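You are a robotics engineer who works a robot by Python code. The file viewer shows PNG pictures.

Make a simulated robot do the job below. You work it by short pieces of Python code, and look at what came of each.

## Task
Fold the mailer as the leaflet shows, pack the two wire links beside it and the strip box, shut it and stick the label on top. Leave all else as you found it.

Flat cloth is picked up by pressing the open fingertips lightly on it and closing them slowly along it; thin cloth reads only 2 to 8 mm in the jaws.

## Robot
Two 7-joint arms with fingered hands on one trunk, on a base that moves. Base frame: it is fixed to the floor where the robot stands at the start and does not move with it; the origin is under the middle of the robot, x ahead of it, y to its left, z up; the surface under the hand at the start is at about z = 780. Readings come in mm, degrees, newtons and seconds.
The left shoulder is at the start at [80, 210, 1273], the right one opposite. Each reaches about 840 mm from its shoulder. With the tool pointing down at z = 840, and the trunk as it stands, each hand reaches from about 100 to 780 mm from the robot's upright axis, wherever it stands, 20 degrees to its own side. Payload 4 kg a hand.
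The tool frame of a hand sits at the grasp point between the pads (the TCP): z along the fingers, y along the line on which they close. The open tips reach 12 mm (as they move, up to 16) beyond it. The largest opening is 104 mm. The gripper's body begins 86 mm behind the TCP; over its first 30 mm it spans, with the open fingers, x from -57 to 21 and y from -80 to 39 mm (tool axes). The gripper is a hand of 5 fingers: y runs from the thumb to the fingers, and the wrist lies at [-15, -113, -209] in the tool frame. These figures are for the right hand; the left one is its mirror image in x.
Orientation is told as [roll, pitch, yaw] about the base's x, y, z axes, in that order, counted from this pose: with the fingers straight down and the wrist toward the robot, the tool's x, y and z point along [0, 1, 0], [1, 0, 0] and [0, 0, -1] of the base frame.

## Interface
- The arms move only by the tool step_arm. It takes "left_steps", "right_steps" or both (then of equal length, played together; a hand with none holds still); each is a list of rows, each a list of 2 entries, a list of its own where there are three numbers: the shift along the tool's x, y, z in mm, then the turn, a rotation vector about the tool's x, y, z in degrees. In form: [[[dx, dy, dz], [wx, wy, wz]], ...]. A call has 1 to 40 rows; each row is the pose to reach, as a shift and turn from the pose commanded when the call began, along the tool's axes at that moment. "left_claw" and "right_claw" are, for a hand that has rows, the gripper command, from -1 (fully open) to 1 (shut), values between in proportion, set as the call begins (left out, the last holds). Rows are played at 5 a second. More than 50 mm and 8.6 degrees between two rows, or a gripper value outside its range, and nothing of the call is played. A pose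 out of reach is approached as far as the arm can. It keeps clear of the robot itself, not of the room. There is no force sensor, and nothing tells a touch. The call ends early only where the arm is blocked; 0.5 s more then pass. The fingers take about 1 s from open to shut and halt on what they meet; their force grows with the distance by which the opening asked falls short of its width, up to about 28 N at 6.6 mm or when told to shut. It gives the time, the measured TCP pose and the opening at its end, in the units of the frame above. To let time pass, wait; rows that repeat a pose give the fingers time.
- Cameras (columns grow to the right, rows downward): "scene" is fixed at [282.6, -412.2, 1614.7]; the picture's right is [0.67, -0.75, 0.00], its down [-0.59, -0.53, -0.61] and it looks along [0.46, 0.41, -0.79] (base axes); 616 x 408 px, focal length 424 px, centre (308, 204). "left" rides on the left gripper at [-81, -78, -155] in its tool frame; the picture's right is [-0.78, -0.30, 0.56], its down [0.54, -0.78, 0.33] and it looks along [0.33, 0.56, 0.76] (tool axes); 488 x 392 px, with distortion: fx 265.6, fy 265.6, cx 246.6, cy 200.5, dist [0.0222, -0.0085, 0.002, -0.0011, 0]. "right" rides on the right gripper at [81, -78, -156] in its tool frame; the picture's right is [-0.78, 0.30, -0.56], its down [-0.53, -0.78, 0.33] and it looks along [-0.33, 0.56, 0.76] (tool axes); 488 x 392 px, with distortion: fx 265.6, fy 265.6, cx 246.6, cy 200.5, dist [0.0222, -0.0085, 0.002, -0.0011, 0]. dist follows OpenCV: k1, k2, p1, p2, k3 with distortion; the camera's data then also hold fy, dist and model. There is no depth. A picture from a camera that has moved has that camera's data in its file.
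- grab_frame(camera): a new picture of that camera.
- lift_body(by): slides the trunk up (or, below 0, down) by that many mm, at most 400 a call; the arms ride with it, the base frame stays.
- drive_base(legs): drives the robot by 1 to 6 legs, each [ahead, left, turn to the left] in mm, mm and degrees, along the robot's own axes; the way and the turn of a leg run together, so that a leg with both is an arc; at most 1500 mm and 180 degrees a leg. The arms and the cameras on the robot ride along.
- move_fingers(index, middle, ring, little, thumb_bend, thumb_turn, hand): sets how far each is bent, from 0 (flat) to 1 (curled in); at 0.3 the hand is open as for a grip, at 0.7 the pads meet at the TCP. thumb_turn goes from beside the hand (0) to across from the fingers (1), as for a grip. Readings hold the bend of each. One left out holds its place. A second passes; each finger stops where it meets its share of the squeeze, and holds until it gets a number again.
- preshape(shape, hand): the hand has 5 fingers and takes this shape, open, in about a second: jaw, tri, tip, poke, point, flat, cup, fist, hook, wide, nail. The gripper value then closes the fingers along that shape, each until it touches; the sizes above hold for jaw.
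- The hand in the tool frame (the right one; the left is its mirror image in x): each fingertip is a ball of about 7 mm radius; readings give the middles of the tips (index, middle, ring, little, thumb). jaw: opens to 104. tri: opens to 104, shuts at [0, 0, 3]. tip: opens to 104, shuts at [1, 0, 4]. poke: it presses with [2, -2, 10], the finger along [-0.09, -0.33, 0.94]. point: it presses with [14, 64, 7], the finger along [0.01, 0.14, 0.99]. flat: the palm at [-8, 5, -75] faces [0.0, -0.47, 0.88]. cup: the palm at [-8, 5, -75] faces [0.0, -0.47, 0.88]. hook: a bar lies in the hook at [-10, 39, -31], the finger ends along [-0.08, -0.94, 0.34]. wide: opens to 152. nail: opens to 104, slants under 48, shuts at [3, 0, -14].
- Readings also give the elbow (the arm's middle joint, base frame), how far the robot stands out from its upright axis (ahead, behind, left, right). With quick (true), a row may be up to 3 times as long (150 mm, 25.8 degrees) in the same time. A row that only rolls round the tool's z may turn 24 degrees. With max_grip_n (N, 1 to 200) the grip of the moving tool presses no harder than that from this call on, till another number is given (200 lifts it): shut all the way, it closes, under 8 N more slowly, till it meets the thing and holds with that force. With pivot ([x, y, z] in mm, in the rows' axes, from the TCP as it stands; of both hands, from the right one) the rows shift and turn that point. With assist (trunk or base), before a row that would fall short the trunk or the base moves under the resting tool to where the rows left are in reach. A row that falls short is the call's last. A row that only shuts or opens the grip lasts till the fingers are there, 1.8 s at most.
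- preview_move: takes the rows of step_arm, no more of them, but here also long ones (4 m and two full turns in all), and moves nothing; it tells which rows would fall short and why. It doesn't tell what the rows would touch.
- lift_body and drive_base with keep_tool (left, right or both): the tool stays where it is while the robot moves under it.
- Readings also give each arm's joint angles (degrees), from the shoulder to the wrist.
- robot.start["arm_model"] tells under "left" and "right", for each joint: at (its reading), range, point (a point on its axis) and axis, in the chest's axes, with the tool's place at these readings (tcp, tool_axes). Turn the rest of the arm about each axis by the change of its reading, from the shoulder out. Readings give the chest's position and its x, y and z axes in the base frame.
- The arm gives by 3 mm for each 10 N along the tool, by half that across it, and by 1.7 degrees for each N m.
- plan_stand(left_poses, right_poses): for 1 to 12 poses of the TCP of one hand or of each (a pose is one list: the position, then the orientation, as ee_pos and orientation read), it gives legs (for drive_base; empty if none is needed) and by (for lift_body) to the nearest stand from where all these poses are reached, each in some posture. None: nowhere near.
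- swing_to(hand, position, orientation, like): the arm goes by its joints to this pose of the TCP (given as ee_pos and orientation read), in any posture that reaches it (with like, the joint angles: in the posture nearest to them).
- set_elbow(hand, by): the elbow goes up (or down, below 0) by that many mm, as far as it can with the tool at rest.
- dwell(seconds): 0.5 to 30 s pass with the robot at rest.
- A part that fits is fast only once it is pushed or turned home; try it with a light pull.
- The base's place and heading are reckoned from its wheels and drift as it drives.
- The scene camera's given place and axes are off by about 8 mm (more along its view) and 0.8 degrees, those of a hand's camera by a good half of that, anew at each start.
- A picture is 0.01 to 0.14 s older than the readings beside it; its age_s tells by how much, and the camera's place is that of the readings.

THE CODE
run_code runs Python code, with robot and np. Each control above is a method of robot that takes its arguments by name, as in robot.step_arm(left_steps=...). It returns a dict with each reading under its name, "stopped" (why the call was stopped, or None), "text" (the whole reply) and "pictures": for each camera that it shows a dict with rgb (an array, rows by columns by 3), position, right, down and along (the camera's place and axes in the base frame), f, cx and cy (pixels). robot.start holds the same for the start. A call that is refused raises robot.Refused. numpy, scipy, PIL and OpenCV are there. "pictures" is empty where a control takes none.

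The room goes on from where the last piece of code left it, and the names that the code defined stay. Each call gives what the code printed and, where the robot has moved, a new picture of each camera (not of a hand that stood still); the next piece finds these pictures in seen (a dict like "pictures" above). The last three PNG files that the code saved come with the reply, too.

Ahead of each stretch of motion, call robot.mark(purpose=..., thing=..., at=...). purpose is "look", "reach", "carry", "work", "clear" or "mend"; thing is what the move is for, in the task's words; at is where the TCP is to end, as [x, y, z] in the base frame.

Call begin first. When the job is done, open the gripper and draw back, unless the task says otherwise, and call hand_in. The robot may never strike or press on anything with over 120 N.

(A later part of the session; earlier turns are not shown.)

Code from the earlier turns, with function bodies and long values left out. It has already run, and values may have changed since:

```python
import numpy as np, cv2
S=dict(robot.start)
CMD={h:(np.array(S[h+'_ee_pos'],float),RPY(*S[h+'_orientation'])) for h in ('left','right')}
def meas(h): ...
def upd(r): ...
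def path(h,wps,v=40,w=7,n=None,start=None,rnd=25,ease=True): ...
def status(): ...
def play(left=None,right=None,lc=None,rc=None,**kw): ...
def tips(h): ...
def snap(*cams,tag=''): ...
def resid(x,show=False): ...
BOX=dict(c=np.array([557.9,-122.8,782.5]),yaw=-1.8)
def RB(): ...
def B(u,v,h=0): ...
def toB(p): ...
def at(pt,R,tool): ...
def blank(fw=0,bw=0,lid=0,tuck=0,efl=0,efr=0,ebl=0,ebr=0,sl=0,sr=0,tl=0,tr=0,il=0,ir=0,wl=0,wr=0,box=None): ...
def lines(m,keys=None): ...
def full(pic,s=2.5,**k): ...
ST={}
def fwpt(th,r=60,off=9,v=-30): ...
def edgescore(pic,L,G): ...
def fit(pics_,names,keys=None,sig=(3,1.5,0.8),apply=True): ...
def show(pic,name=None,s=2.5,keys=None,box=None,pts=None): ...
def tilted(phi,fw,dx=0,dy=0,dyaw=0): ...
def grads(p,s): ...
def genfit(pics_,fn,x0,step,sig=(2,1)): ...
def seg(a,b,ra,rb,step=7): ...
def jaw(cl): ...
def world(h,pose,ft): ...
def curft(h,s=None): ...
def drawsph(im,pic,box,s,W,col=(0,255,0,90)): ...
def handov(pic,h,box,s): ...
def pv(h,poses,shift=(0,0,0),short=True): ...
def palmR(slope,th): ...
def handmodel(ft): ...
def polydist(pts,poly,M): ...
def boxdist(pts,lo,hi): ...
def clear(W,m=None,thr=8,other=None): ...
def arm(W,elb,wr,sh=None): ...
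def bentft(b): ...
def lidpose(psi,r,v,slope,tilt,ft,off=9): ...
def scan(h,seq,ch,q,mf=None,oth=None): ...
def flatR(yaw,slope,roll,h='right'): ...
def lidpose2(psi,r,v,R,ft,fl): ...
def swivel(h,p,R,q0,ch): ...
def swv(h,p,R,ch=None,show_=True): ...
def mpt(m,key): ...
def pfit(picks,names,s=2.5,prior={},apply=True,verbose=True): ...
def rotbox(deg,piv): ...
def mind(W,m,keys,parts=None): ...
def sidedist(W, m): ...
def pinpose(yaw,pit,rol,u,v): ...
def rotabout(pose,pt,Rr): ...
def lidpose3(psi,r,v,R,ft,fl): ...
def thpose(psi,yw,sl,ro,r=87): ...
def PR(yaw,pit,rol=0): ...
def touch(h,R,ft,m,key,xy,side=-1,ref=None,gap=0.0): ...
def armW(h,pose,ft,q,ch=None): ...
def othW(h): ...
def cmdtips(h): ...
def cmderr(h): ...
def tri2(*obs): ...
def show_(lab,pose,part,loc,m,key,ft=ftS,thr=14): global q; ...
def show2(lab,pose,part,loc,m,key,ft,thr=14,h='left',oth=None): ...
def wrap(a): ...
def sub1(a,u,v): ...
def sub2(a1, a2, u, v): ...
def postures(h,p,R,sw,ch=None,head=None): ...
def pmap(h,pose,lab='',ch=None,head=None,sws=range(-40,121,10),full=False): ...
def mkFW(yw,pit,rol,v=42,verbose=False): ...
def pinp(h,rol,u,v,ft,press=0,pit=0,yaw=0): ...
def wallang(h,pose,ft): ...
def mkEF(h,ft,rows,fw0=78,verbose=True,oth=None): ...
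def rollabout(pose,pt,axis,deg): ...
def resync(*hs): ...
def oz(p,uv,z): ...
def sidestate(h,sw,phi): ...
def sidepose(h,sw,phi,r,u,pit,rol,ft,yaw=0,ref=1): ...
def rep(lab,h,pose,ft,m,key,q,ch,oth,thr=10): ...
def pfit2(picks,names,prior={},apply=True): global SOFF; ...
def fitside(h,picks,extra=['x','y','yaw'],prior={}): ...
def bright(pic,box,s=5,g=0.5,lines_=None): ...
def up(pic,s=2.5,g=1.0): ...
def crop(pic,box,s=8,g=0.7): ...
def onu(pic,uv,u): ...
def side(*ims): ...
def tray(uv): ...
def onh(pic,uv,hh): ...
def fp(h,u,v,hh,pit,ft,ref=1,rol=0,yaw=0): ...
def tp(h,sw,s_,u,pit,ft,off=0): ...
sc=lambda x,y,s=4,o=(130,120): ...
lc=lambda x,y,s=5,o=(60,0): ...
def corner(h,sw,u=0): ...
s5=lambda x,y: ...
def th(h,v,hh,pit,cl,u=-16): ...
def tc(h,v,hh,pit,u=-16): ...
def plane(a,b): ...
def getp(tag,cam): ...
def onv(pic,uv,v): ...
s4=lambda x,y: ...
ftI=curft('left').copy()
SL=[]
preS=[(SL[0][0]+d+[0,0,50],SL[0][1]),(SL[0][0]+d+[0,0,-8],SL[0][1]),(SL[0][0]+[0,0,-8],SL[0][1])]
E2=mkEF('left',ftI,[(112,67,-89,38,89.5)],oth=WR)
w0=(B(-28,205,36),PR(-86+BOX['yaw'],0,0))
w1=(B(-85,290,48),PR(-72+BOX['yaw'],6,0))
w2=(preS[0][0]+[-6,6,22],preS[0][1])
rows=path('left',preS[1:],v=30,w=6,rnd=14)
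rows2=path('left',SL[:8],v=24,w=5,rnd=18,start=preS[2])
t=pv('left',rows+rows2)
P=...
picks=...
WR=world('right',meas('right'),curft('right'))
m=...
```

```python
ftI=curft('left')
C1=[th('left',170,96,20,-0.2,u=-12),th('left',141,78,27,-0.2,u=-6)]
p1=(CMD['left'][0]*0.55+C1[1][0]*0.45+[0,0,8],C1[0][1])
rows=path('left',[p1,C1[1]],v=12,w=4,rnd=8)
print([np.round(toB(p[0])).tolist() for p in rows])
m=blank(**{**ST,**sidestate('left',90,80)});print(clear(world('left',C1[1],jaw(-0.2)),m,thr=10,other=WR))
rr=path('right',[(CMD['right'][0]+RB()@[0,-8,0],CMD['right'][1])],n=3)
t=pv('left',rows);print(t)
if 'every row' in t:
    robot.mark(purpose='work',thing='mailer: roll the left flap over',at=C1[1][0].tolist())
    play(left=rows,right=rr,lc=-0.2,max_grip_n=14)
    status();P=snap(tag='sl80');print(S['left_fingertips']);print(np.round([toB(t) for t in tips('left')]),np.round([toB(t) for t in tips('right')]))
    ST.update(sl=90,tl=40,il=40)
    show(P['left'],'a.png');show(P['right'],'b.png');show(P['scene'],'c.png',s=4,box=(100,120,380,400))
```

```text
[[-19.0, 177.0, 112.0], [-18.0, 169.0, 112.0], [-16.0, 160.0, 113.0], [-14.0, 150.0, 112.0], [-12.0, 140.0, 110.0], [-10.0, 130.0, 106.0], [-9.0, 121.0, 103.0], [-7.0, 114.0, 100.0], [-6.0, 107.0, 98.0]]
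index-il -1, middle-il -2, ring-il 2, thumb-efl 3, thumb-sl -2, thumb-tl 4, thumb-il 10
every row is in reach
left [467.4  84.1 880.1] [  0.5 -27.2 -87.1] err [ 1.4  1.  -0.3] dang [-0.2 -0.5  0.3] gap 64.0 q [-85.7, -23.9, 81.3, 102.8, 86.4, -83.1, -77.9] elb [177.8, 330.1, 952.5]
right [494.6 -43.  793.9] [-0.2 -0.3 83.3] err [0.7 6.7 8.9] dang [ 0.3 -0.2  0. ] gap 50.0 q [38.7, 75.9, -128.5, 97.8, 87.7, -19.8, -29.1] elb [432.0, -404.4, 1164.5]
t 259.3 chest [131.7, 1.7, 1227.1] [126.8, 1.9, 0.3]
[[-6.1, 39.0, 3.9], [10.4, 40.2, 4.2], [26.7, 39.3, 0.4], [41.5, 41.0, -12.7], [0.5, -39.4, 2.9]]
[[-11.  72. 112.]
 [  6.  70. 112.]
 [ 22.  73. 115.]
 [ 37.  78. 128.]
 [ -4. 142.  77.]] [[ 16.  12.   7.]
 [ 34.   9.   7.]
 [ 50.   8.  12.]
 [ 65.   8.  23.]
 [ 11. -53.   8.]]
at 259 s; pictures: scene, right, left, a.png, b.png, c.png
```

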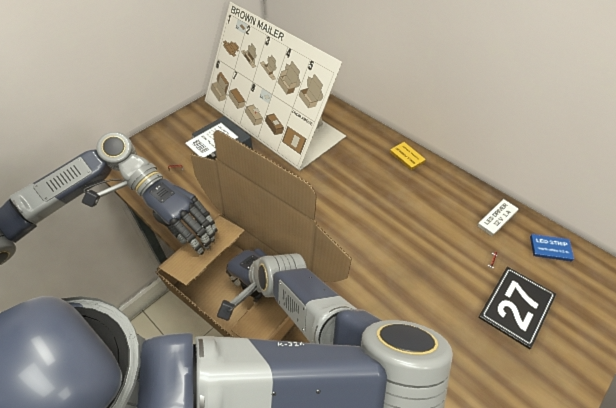

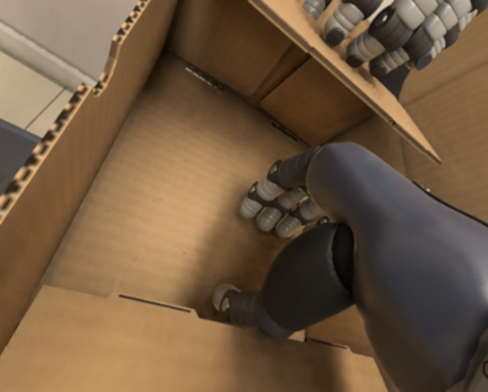

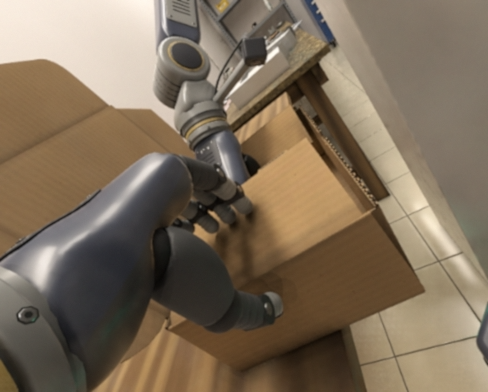

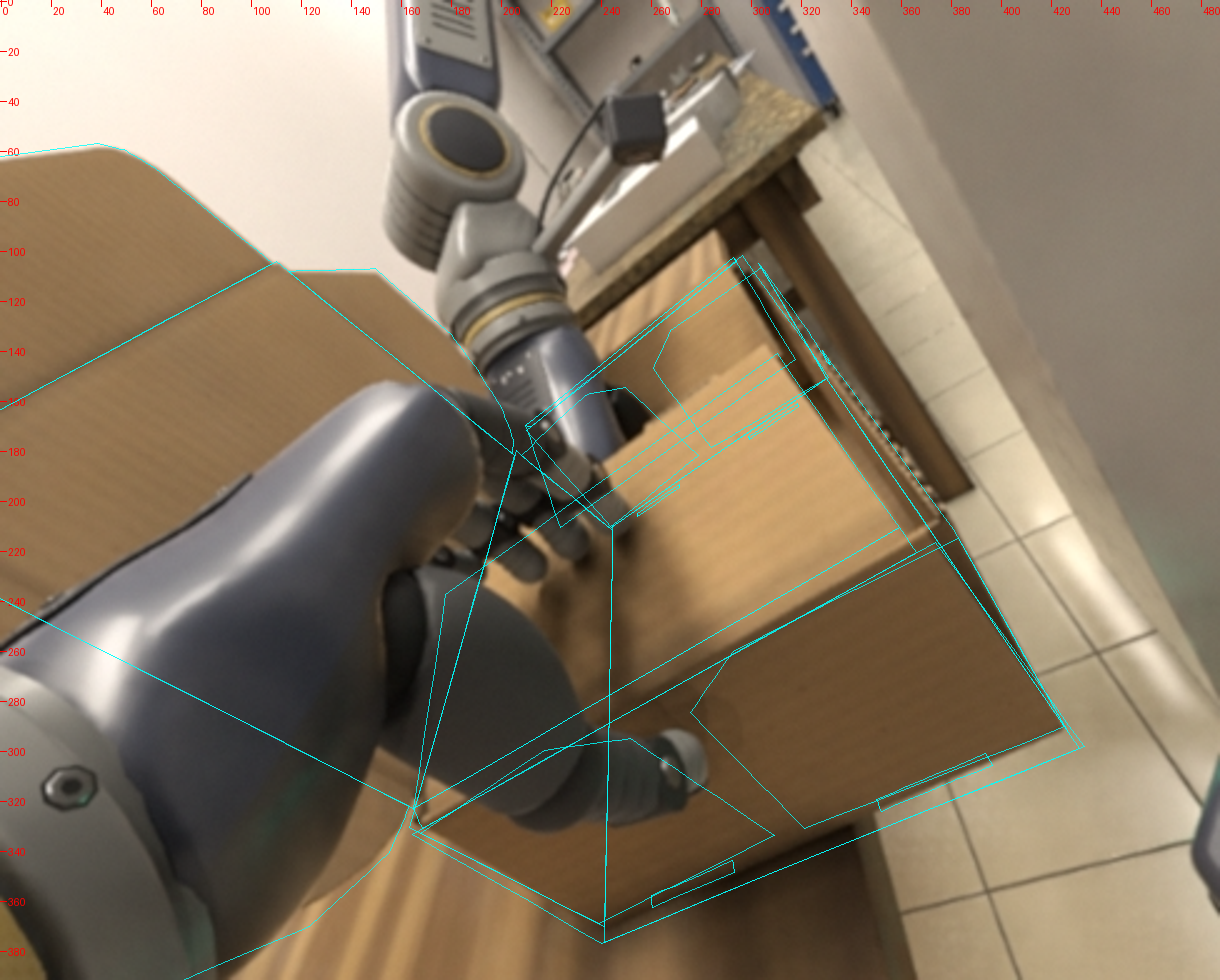

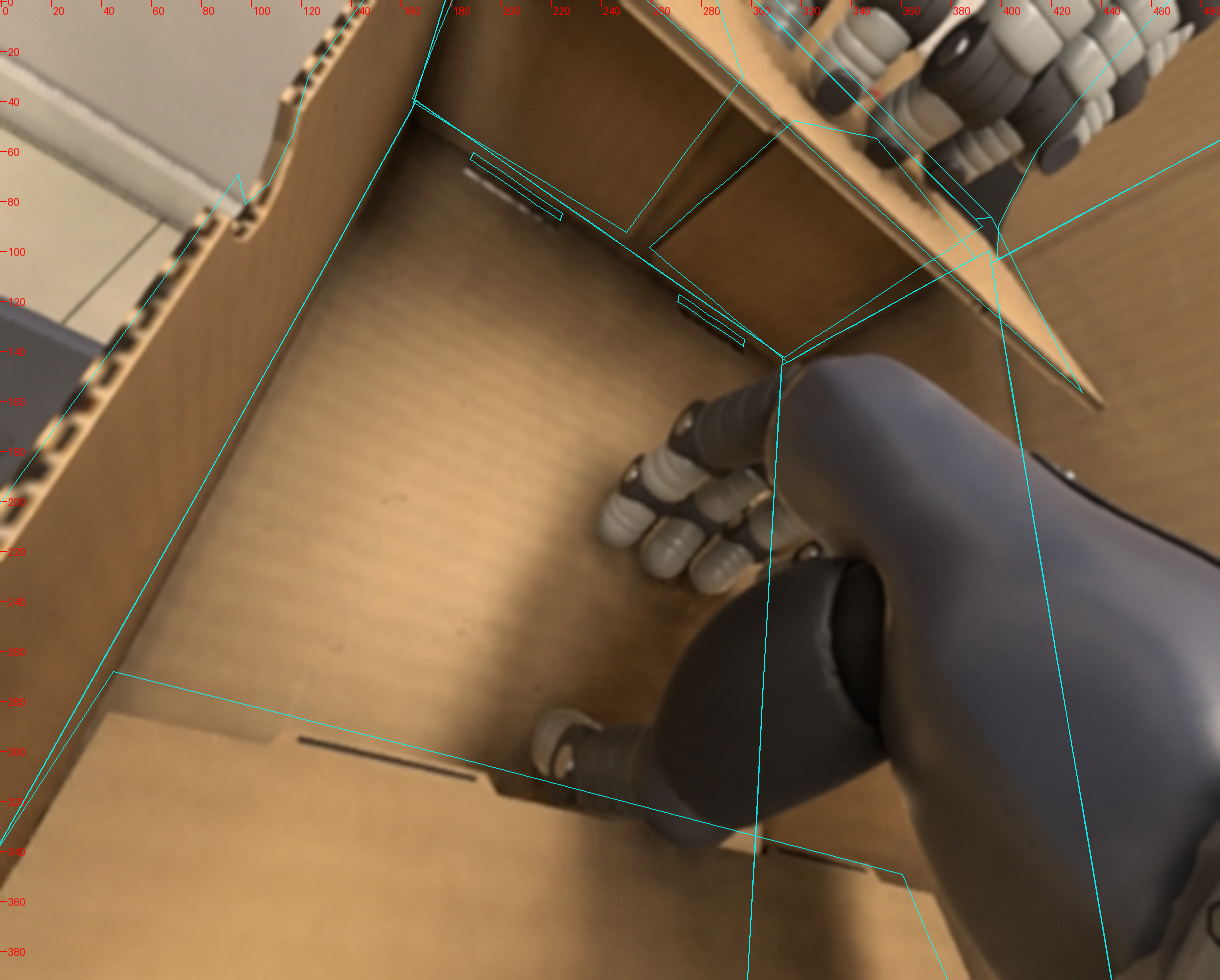

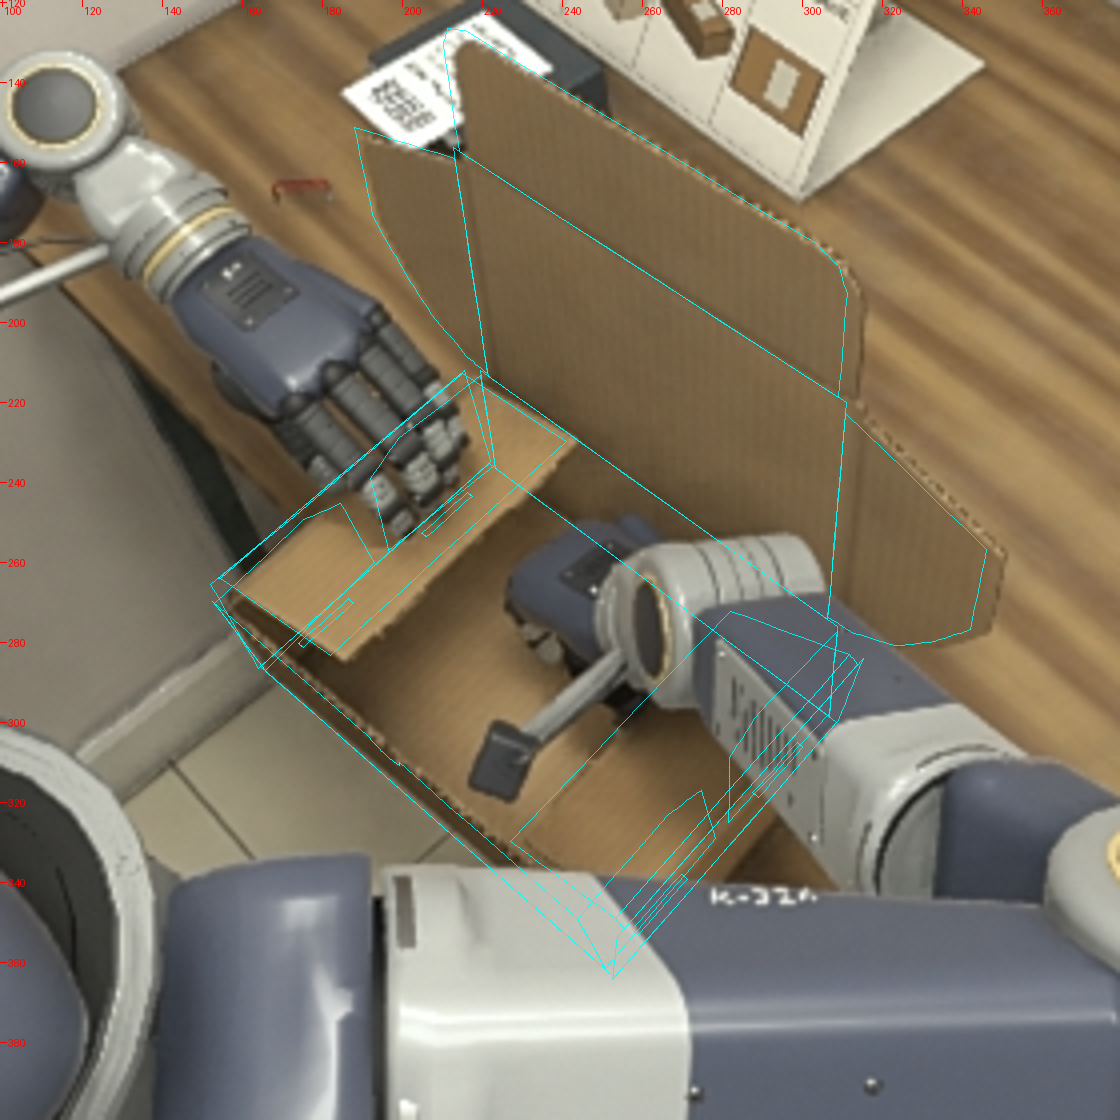

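```python
picks=[(P['right'],{('slot1-1',1):(463,172),('slot1-1',0):(556,228),('slot11',0):(679,310),('slot11',1):(744,355),('fw',8):(410,116),('il',2):(1104,405),('fw',3):(234,236)}),
(P['left'],{('sl',0):(1064,729),('sl',1):(940,520),('il',1):(765,347),('lid',1):(277,262),('wr',5):(376,270)}),
(P['scene'],{('lid',1):s4(858,398),('lid',2):s4(465,157),('wr',5):s4(1005,555),('fw',7):s4(225,605),('il',2):s4(578,442),('il',1):s4(345,660)})]
pfit2(picks,['x','y','yaw','sl','tl','il','fw','bw'],prior={'tl':5,'il':5})
C2=[tc('left',104,90,24,u=-6),tc('left',102,75,14,u=-6),tc('left',101,60,5,u=-6)]
rows=path('left',C2,v=6,w=4,rnd=5)
rr=path('right',[(CMD['right'][0]+RB()@[0,6,0],CMD['right'][1])],n=2)
t=pv('left',rows);print(t,len(rows),np.round(toB(CMD['left'][0])))
if 'every row' in t:
    robot.mark(purpose='work',thing='mailer: roll the left flap down inside',at=C2[-1][0].tolist())
    play(left=rows,right=rr,lc=0.0)
    status();P=snap(tag='sl125');print(S['left_fingertips']);print(np.round([toB(t) for t in tips('left')]))
    ST.update(sl=90,tl=62,il=63)
    show(P['left'],'a.png');show(P['right'],'b.png')
```

```text
c [478.71 -28.56 782.5 ] yaw 3.3 tilt [0 0] scene off [ 1.5 -1.9] {'fw': 85.8, 'bw': 85.4, 'lid': 0.0, 'wr': 1.0, 'ebr': 90.0, 'efl': 89.0, 'ebl': 89.7, 'efr': 90.0, 'sr': 80.0, 'tr': 60.9, 'ir': 65.9, 'sl': 91.0, 'tl': 38.3, 'il': 38.5}
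rms 1.53 [('left', ('sl', 0), [3.2, 0.1]), ('left', ('sl', 1), [-6.9, 1.4])]
every row is in reach 9 [ -6. 112.  98.]
left [468.   73.5 842.7] [  0.4  -5.3 -86.6] err [1.1 1.6 0.2] dang [-0.3 -0.4  0.1] gap 50.6 q [-103.1, -26.2, 82.5, 107.7, 62.2, -79.8, -58.7] elb [220.5, 343.0, 957.1]
right [495.4 -37.9 793.7] [-0.1 -1.1 83.2] err [1.8 5.8 8.7] dang [ 1.1 -0.2 -0.1] gap 42.9 q [38.5, 75.1, -128.3, 97.5, 87.7, -19.4, -29.3] elb [434.2, -404.5, 1165.5]
t 261.6 chest [131.7, 1.5, 1227.0] [126.8, 1.9, 0.3]
[[-5.4, 30.4, 3.7], [10.3, 33.0, 4.3], [26.7, 28.9, -0.3], [42.1, 31.6, -12.2], [-0.3, -35.3, 2.4]]
[[-10.  72.  59.]
 [  6.  69.  59.]
 [ 22.  74.  63.]
 [ 37.  72.  76.]
 [ -5. 137.  55.]]
at 262 s; pictures: scene, right, left, a.png, b.png
```

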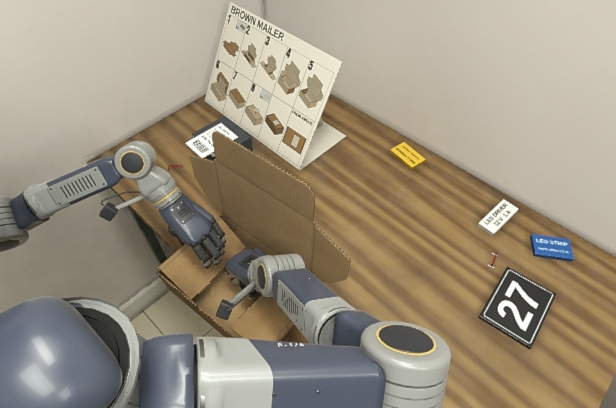

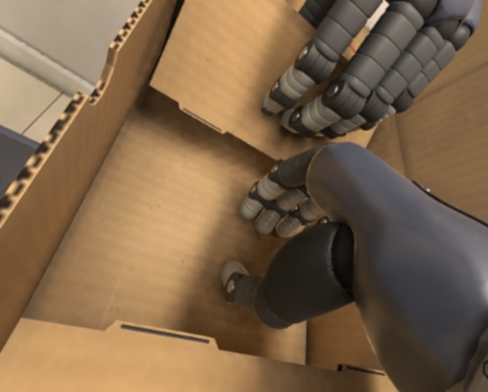

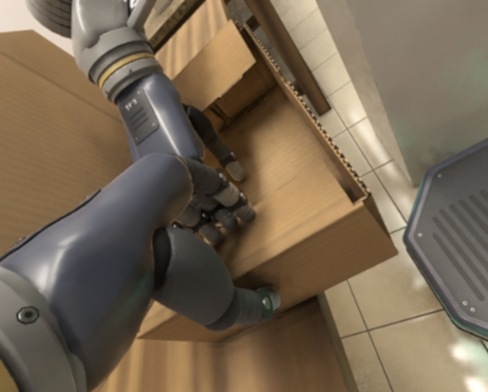

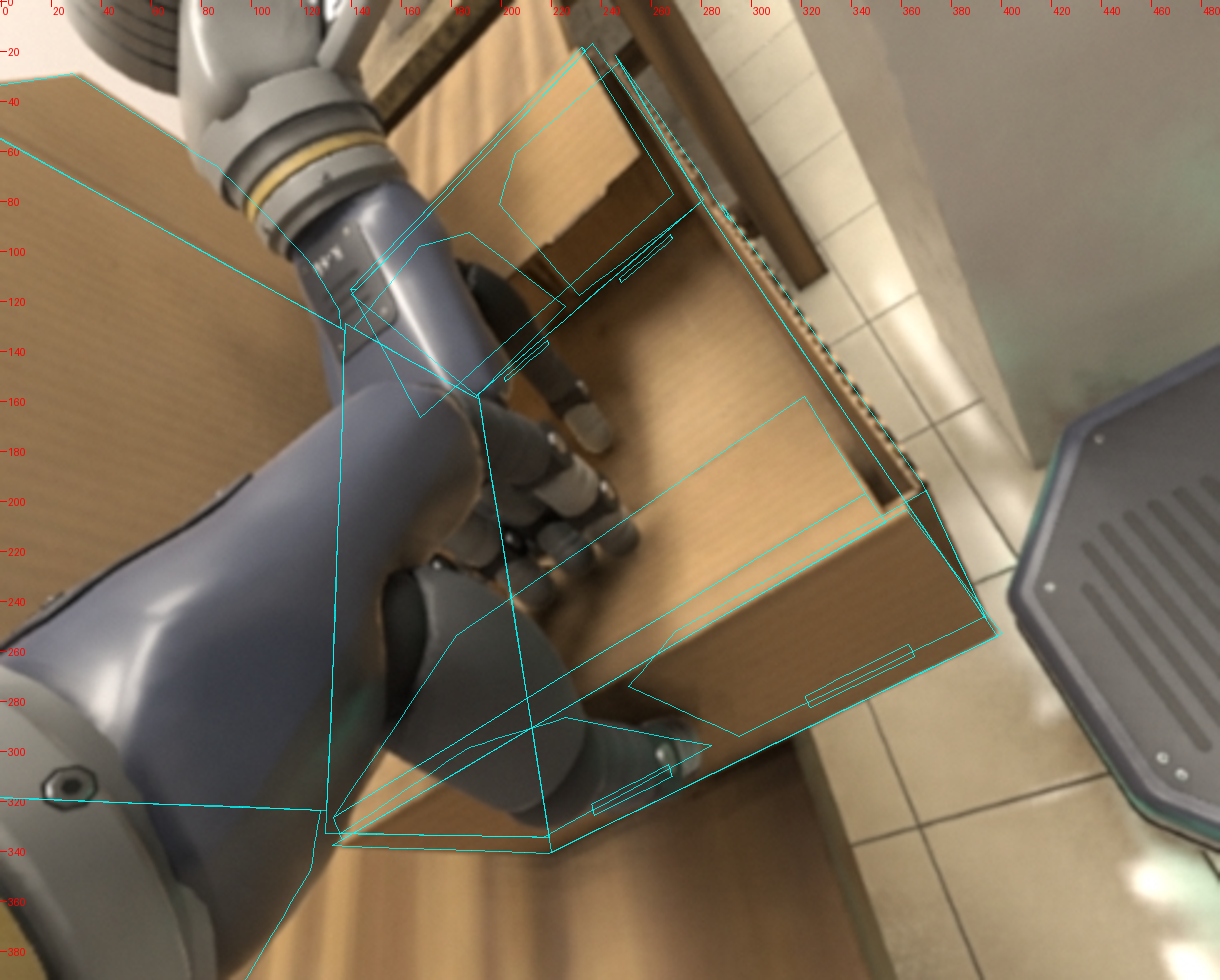

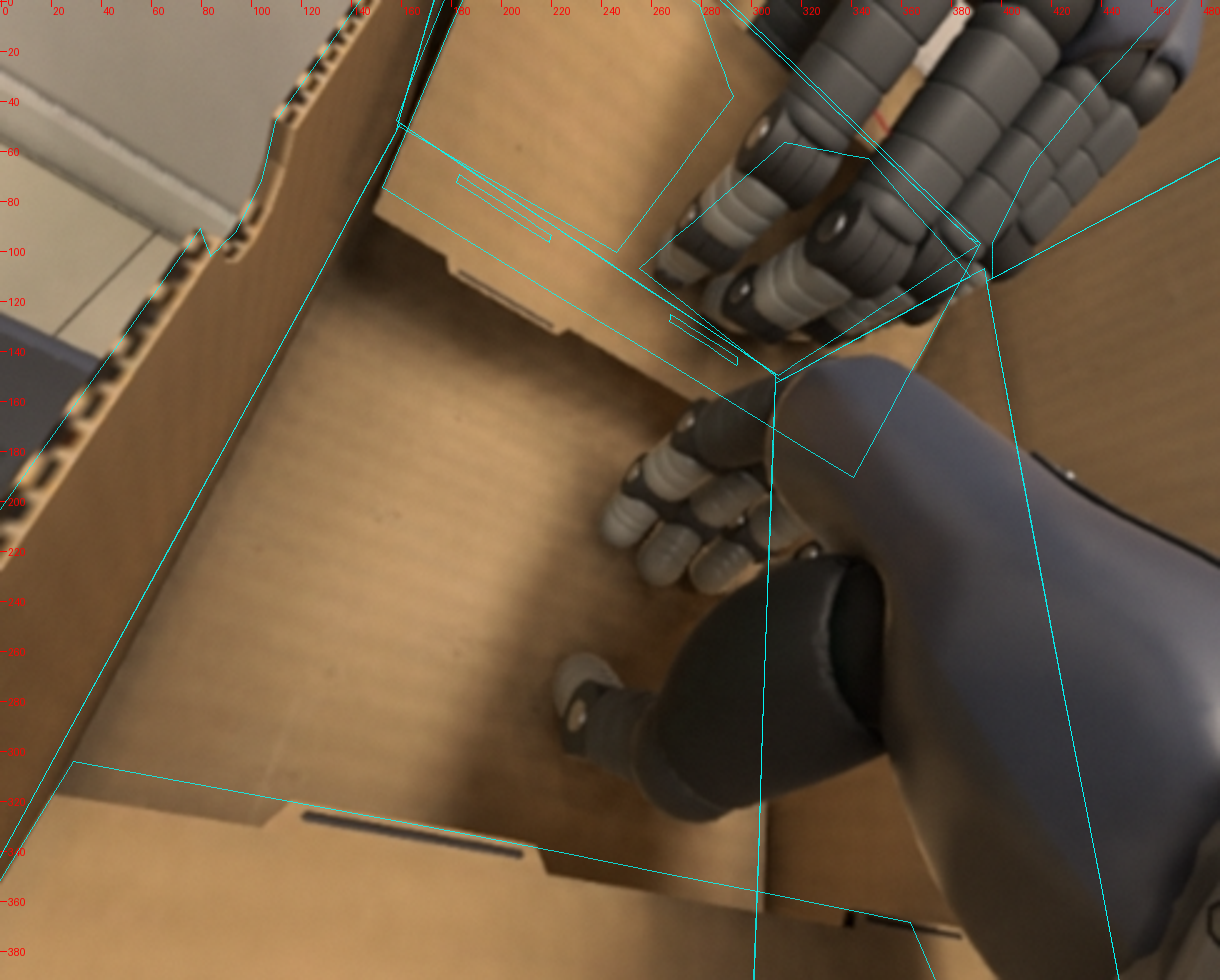

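```python
C3=[tc('left',102,52,2,u=-6),tc('left',105,43,0,u=-6)]
C4=[tc('left',114,39,-1,u=-6),tc('left',122,37,-1,u=-6)]
robot.mark(purpose='work',thing='mailer: pinch the left flap home, tabs into the slots',at=C4[-1][0].tolist())
play(left=path('left',C3,v=5,w=3,rnd=3),lc=0.3)
e=meas('left')[0]-CMD['left'][0];print(np.round(e,1),S['left_fingertips'])
if np.linalg.norm(e)<5:
    play(left=path('left',C4,v=4,w=3,rnd=3),lc=1,max_grip_n=200)
status();P=snap(tag='sl home');print(S['left_fingertips']);print(np.round([toB(t) for t in tips('left')]))
ST.update(sl=90,tl=90,il=90)
show(P['left'],'a.png');crop(P['right'],(140,0,420,190),5,0.5).save('b.png')
```

```text
[1.3 4.1 1.6] [[-6.7, 19.1, 2.9], [10.1, 23.8, 1.8], [27.3, 21.7, -0.4], [41.6, 23.9, -13.0], [-0.1, -24.7, 1.7]]
left [466.3  87.6 824.7] [  0.5   0.1 -86.6] err [ 0.7 -5.3  5.2] dang [-0.9 -0.6  0.1] gap 23.5 q [-103.5, -27.5, 80.5, 106.7, 58.3, -79.7, -57.3] elb [224.6, 353.4, 963.8]
right [495.1 -39.7 794. ] [-0.2 -0.9 83.2] err [1.5 4.  9. ] dang [ 0.9 -0.3 -0.1] gap 46.2 q [38.1, 75.4, -128.3, 97.5, 86.9, -19.6, -28.2] elb [433.9, -402.8, 1162.5]
t 264.5 chest [130.8, -3.0, 1227.7] [126.8, 1.8, 0.3]
[[-5.3, 17.0, 2.7], [10.2, 18.2, 2.1], [27.9, 16.9, -0.4], [42.1, 16.5, -12.8], [0.9, -13.7, 0.8]]
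[[-11. 100.  39.]
 [  5.  99.  40.]
 [ 22. 100.  43.]
 [ 36. 100.  55.]
 [ -5. 130.  41.]]
at 265 s; pictures: scene, right, left, a.png, b.png
```

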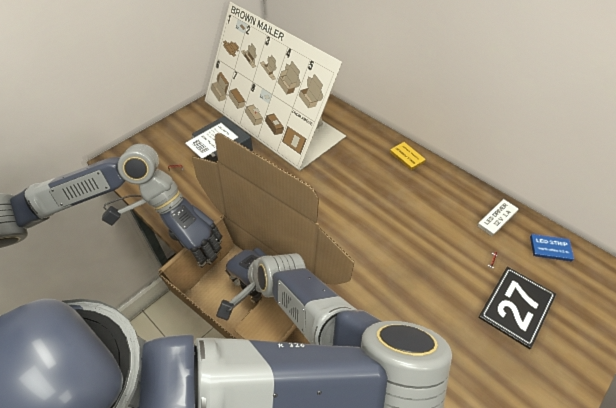

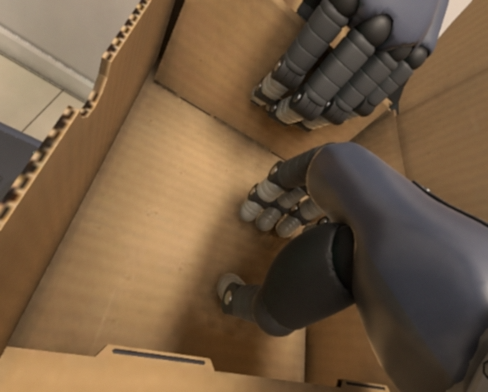

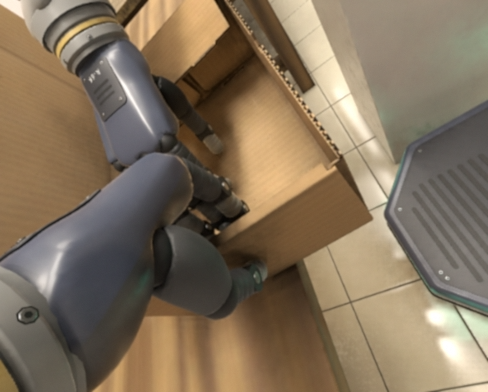

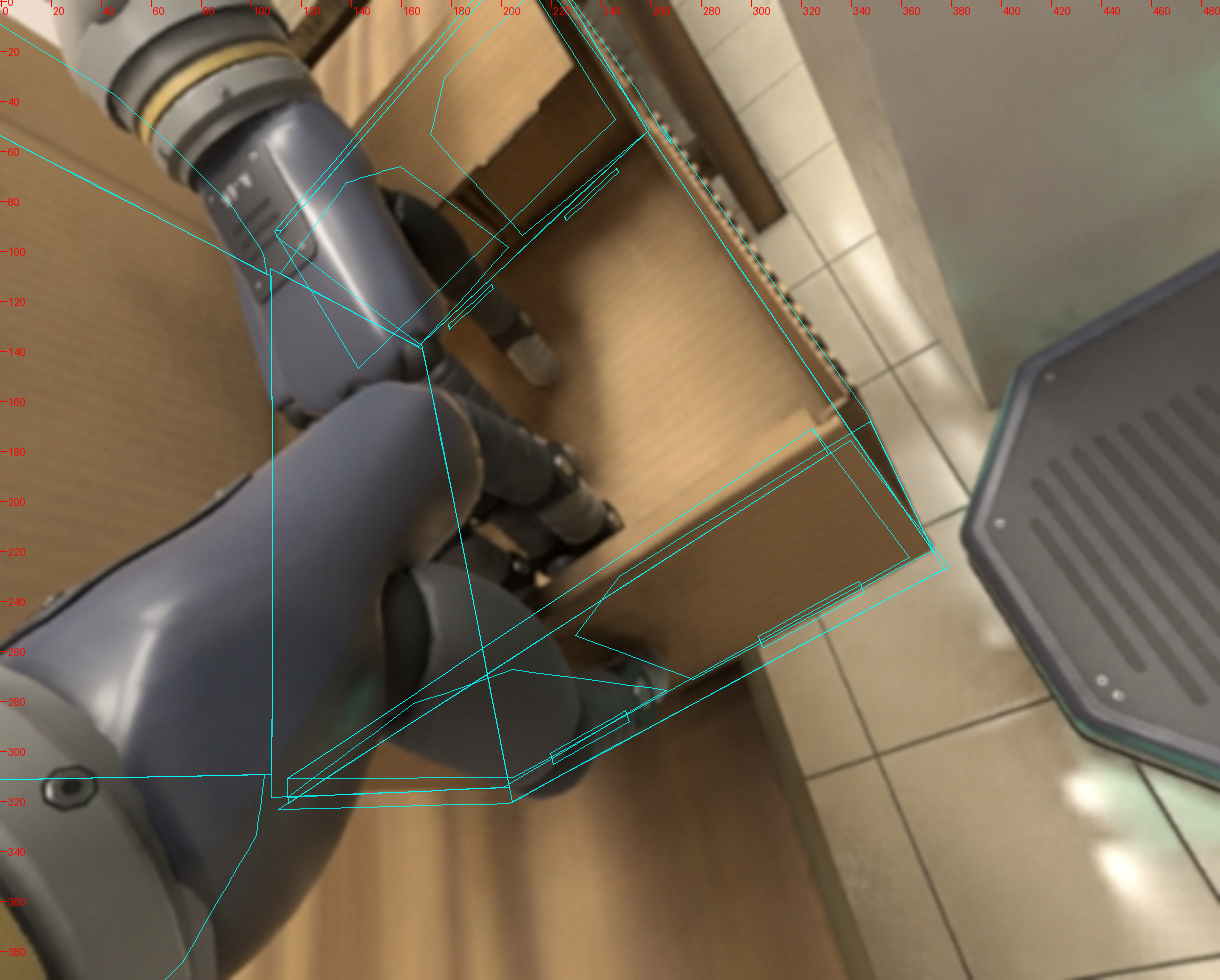

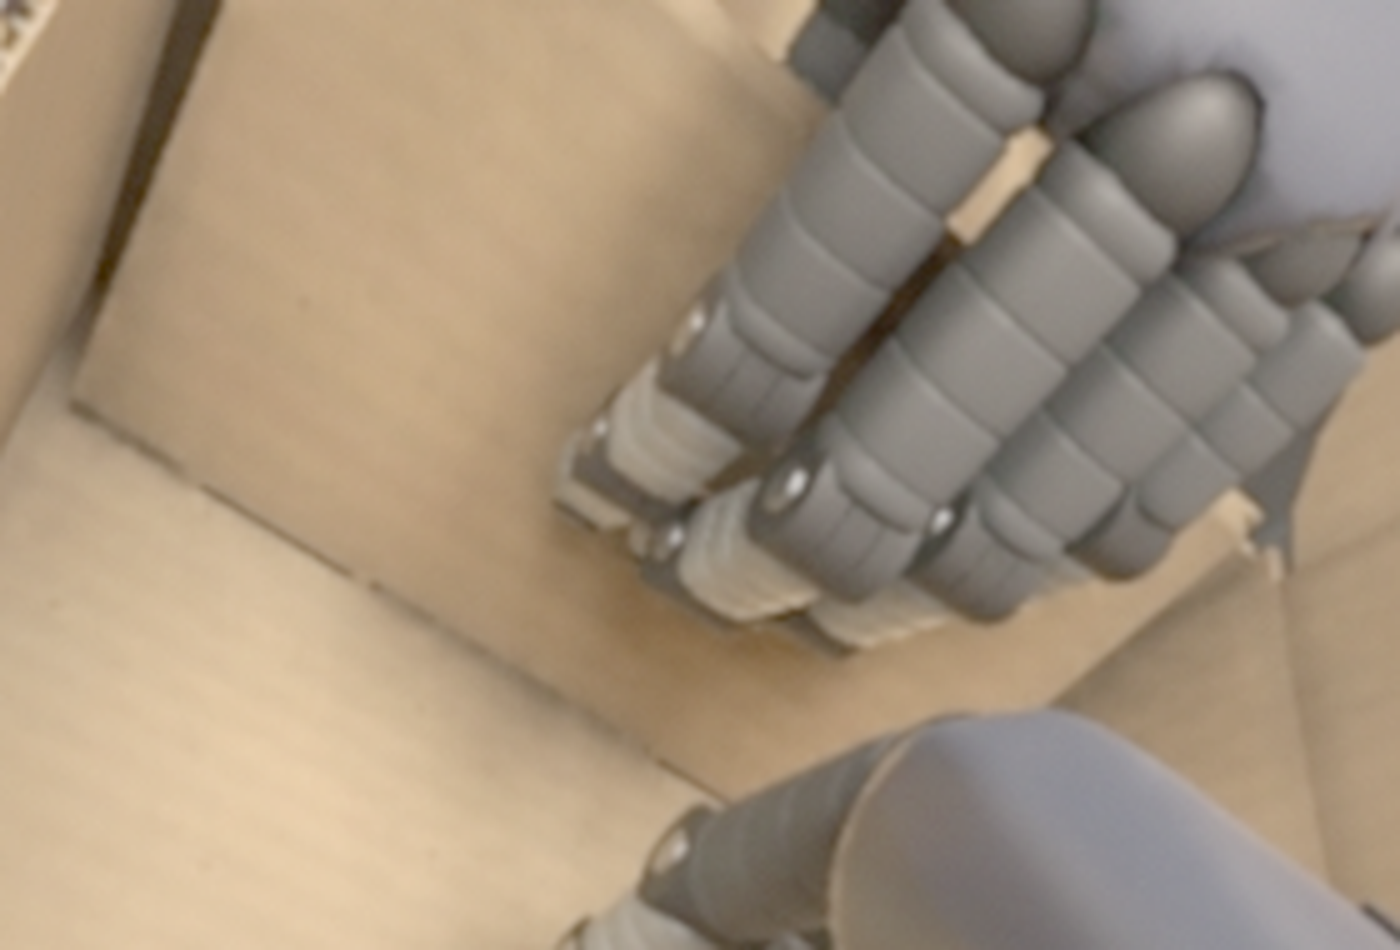

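```python
pr=P['right']
def c5(x,y,o=(140,0),s=5): return np.array((x,y))/s+o-np.array([.5,.5])
for n,uv in (('corner',c5(75,403)),('tab a',c5(205,487)),('tab b',c5(355,577)),('edge',c5(520,672)),('tab c',c5(660,762))):
    print(n,[np.round(onh(pr,uv,hh),1).tolist() for hh in (1.5,4)])
print('fw bottom',np.round(onh(pr,np.array((100,640))/2.5,1.5),1))
print('top',[np.round(onv(pr,c5(1228,497),v),1).tolist() for v in (118,122)])
crop(pr,(145,65,285,170),9,0.6).save('a.png');show(pr,'b.png');show(P['scene'],'c.png',s=4,box=(100,120,380,400))
```

```text
corner [[-79.7, 92.9, 1.5], [-79.6, 90.3, 4.0]]
tab a [[-58.3, 92.0, 1.5], [-58.6, 89.4, 4.0]]
tab b [[-31.4, 92.2, 1.5], [-32.1, 89.7, 4.0]]
edge [[1.8, 93.4, 1.5], [0.7, 90.8, 4.0]]
tab c [[34.1, 92.3, 1.5], [32.5, 89.8, 4.0]]
fw bottom [-88.8 -47.5   1.5]
top [[75.4, 118.0, 90.0], [78.5, 122.0, 88.5]]
at 265 s; pictures: a.png, b.png, c.png
```

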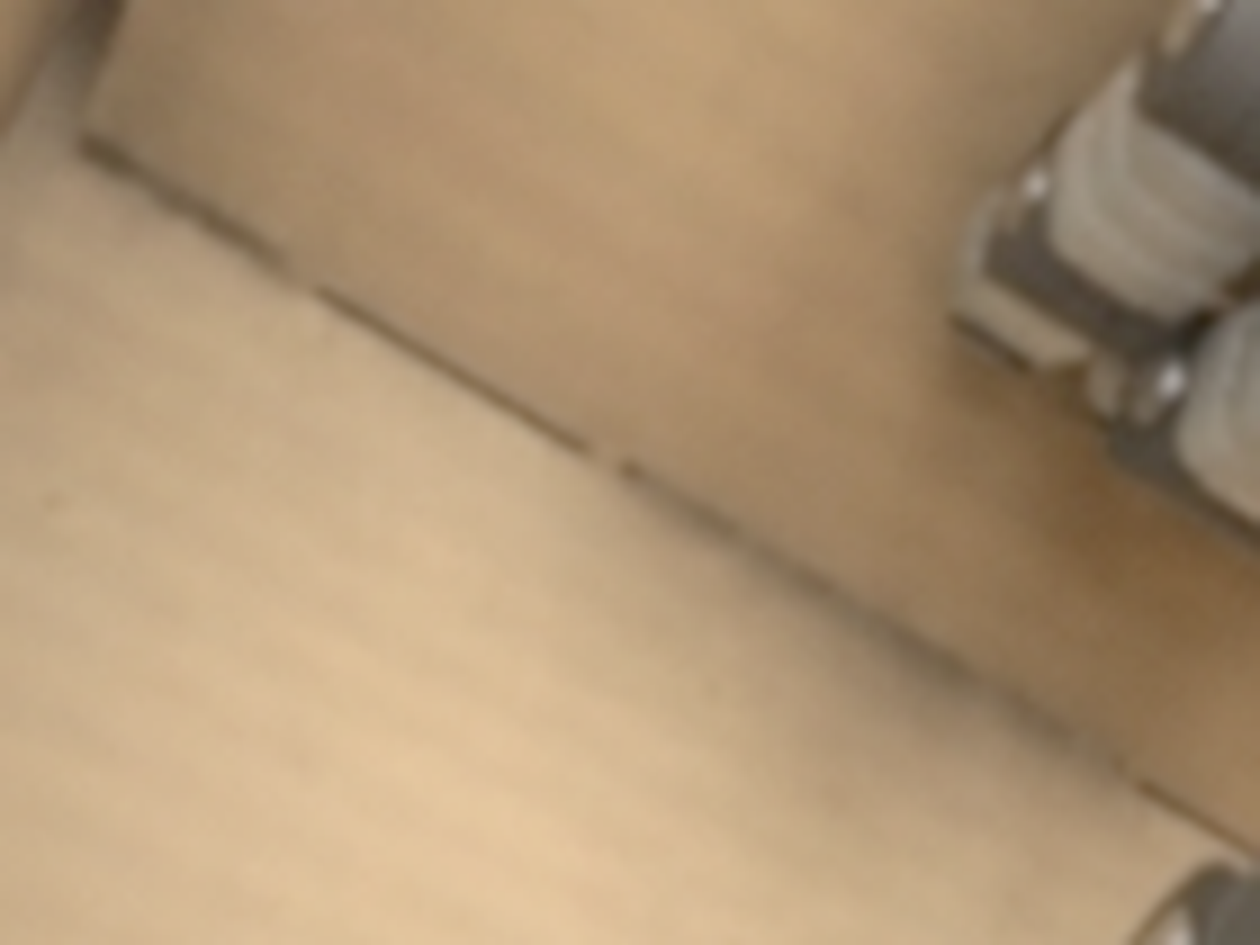

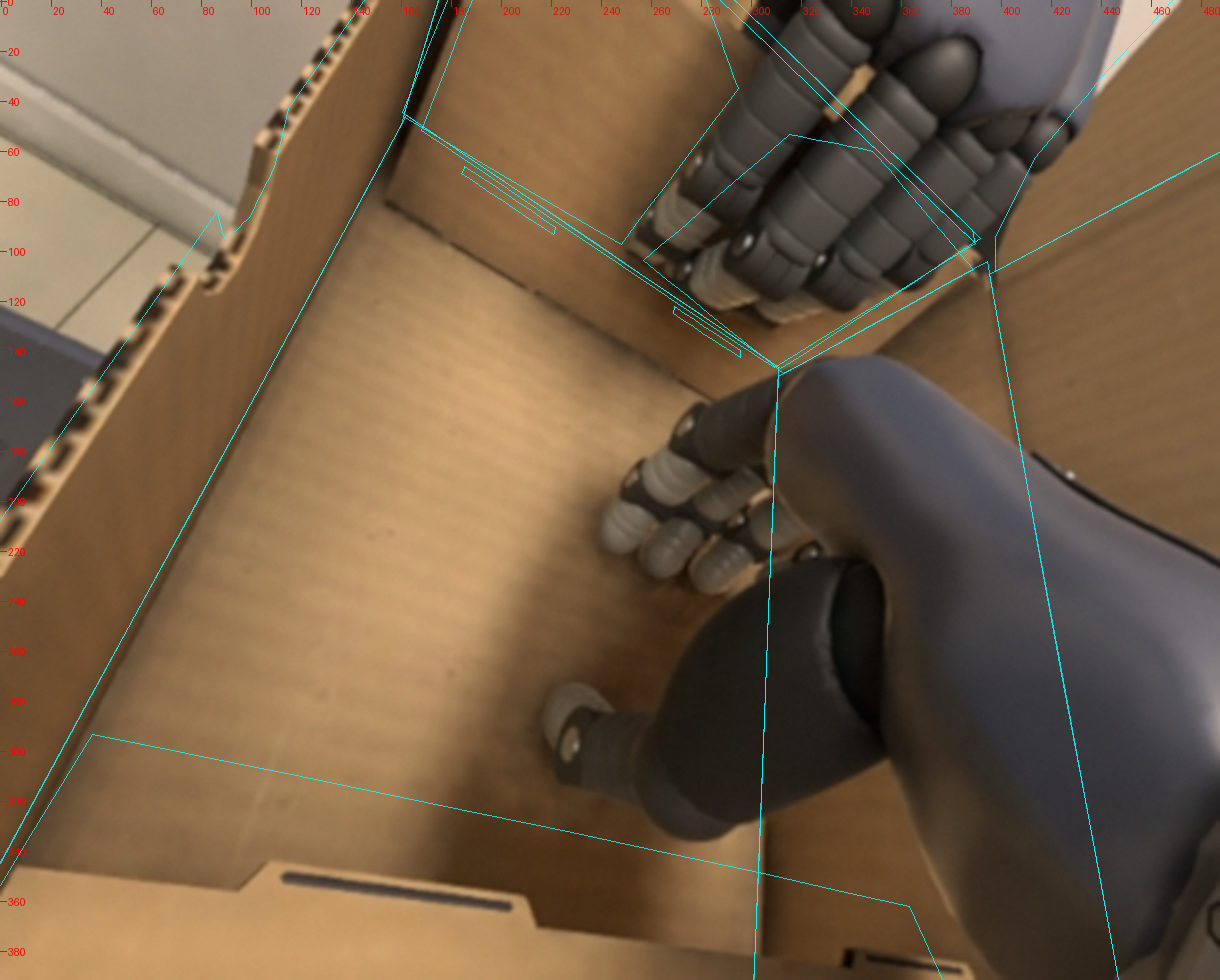

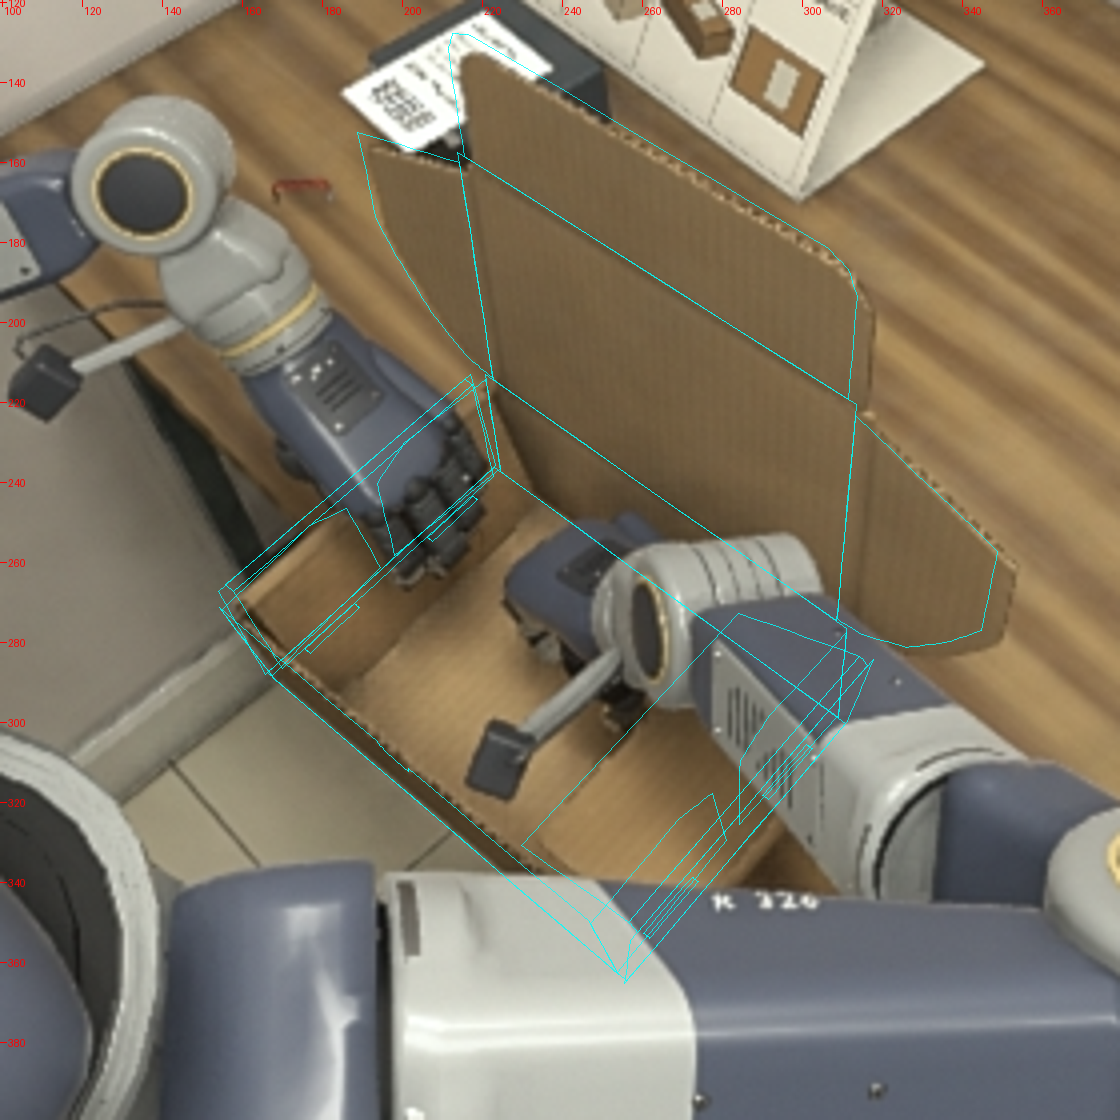

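```python
C5=[tc('left',120,42,5,u=-6),tc('left',120,43,17,u=-6)]
t=pv('left',C5);print(t)
robot.mark(purpose='work',thing='mailer: ease the left tabs over the base to their slots',at=C5[-1][0].tolist())
play(left=path('left',C5,v=4,w=3.5,rnd=0),lc=1)
status();P=snap(tag='sl home2');print(S['left_fingertips']);print(np.round([toB(t) for t in tips('left')]))
show(P['left'],'a.png');crop(P['right'],(140,0,420,190),5,0.5).save('b.png')
```

```text
every row is in reach
left [467.6  91.  825.7] [  0.2 -16.7 -86.8] err [1.8 0.1 0.2] dang [ 0.3 -0.2 -0.1] gap 20.8 q [-87.2, -25.6, 75.4, 100.2, 76.4, -77.5, -76.9] elb [185.5, 342.9, 962.4]
right [493.7 -39.4 794.2] [-0.2 -0.8 83.3] err [0.1 4.3 9.2] dang [ 0.8 -0.3  0. ] gap 45.6 q [38.3, 75.5, -128.4, 97.6, 86.9, -19.7, -28.2] elb [433.9, -402.8, 1162.5]
t 266.2 chest [131.5, 0.4, 1226.2] [126.8, 2.0, 0.3]
[[-6.1, 12.8, 2.8], [10.9, 15.2, 1.1], [27.7, 14.6, 0.3], [42.0, 17.1, -11.8], [-0.4, -9.6, -1.0]]
[[-10. 107.  44.]
 [  7. 105.  47.]
 [ 24. 106.  47.]
 [ 38. 107.  60.]
 [ -5. 129.  41.]]
at 266 s; pictures: scene, left, a.png, b.png
```

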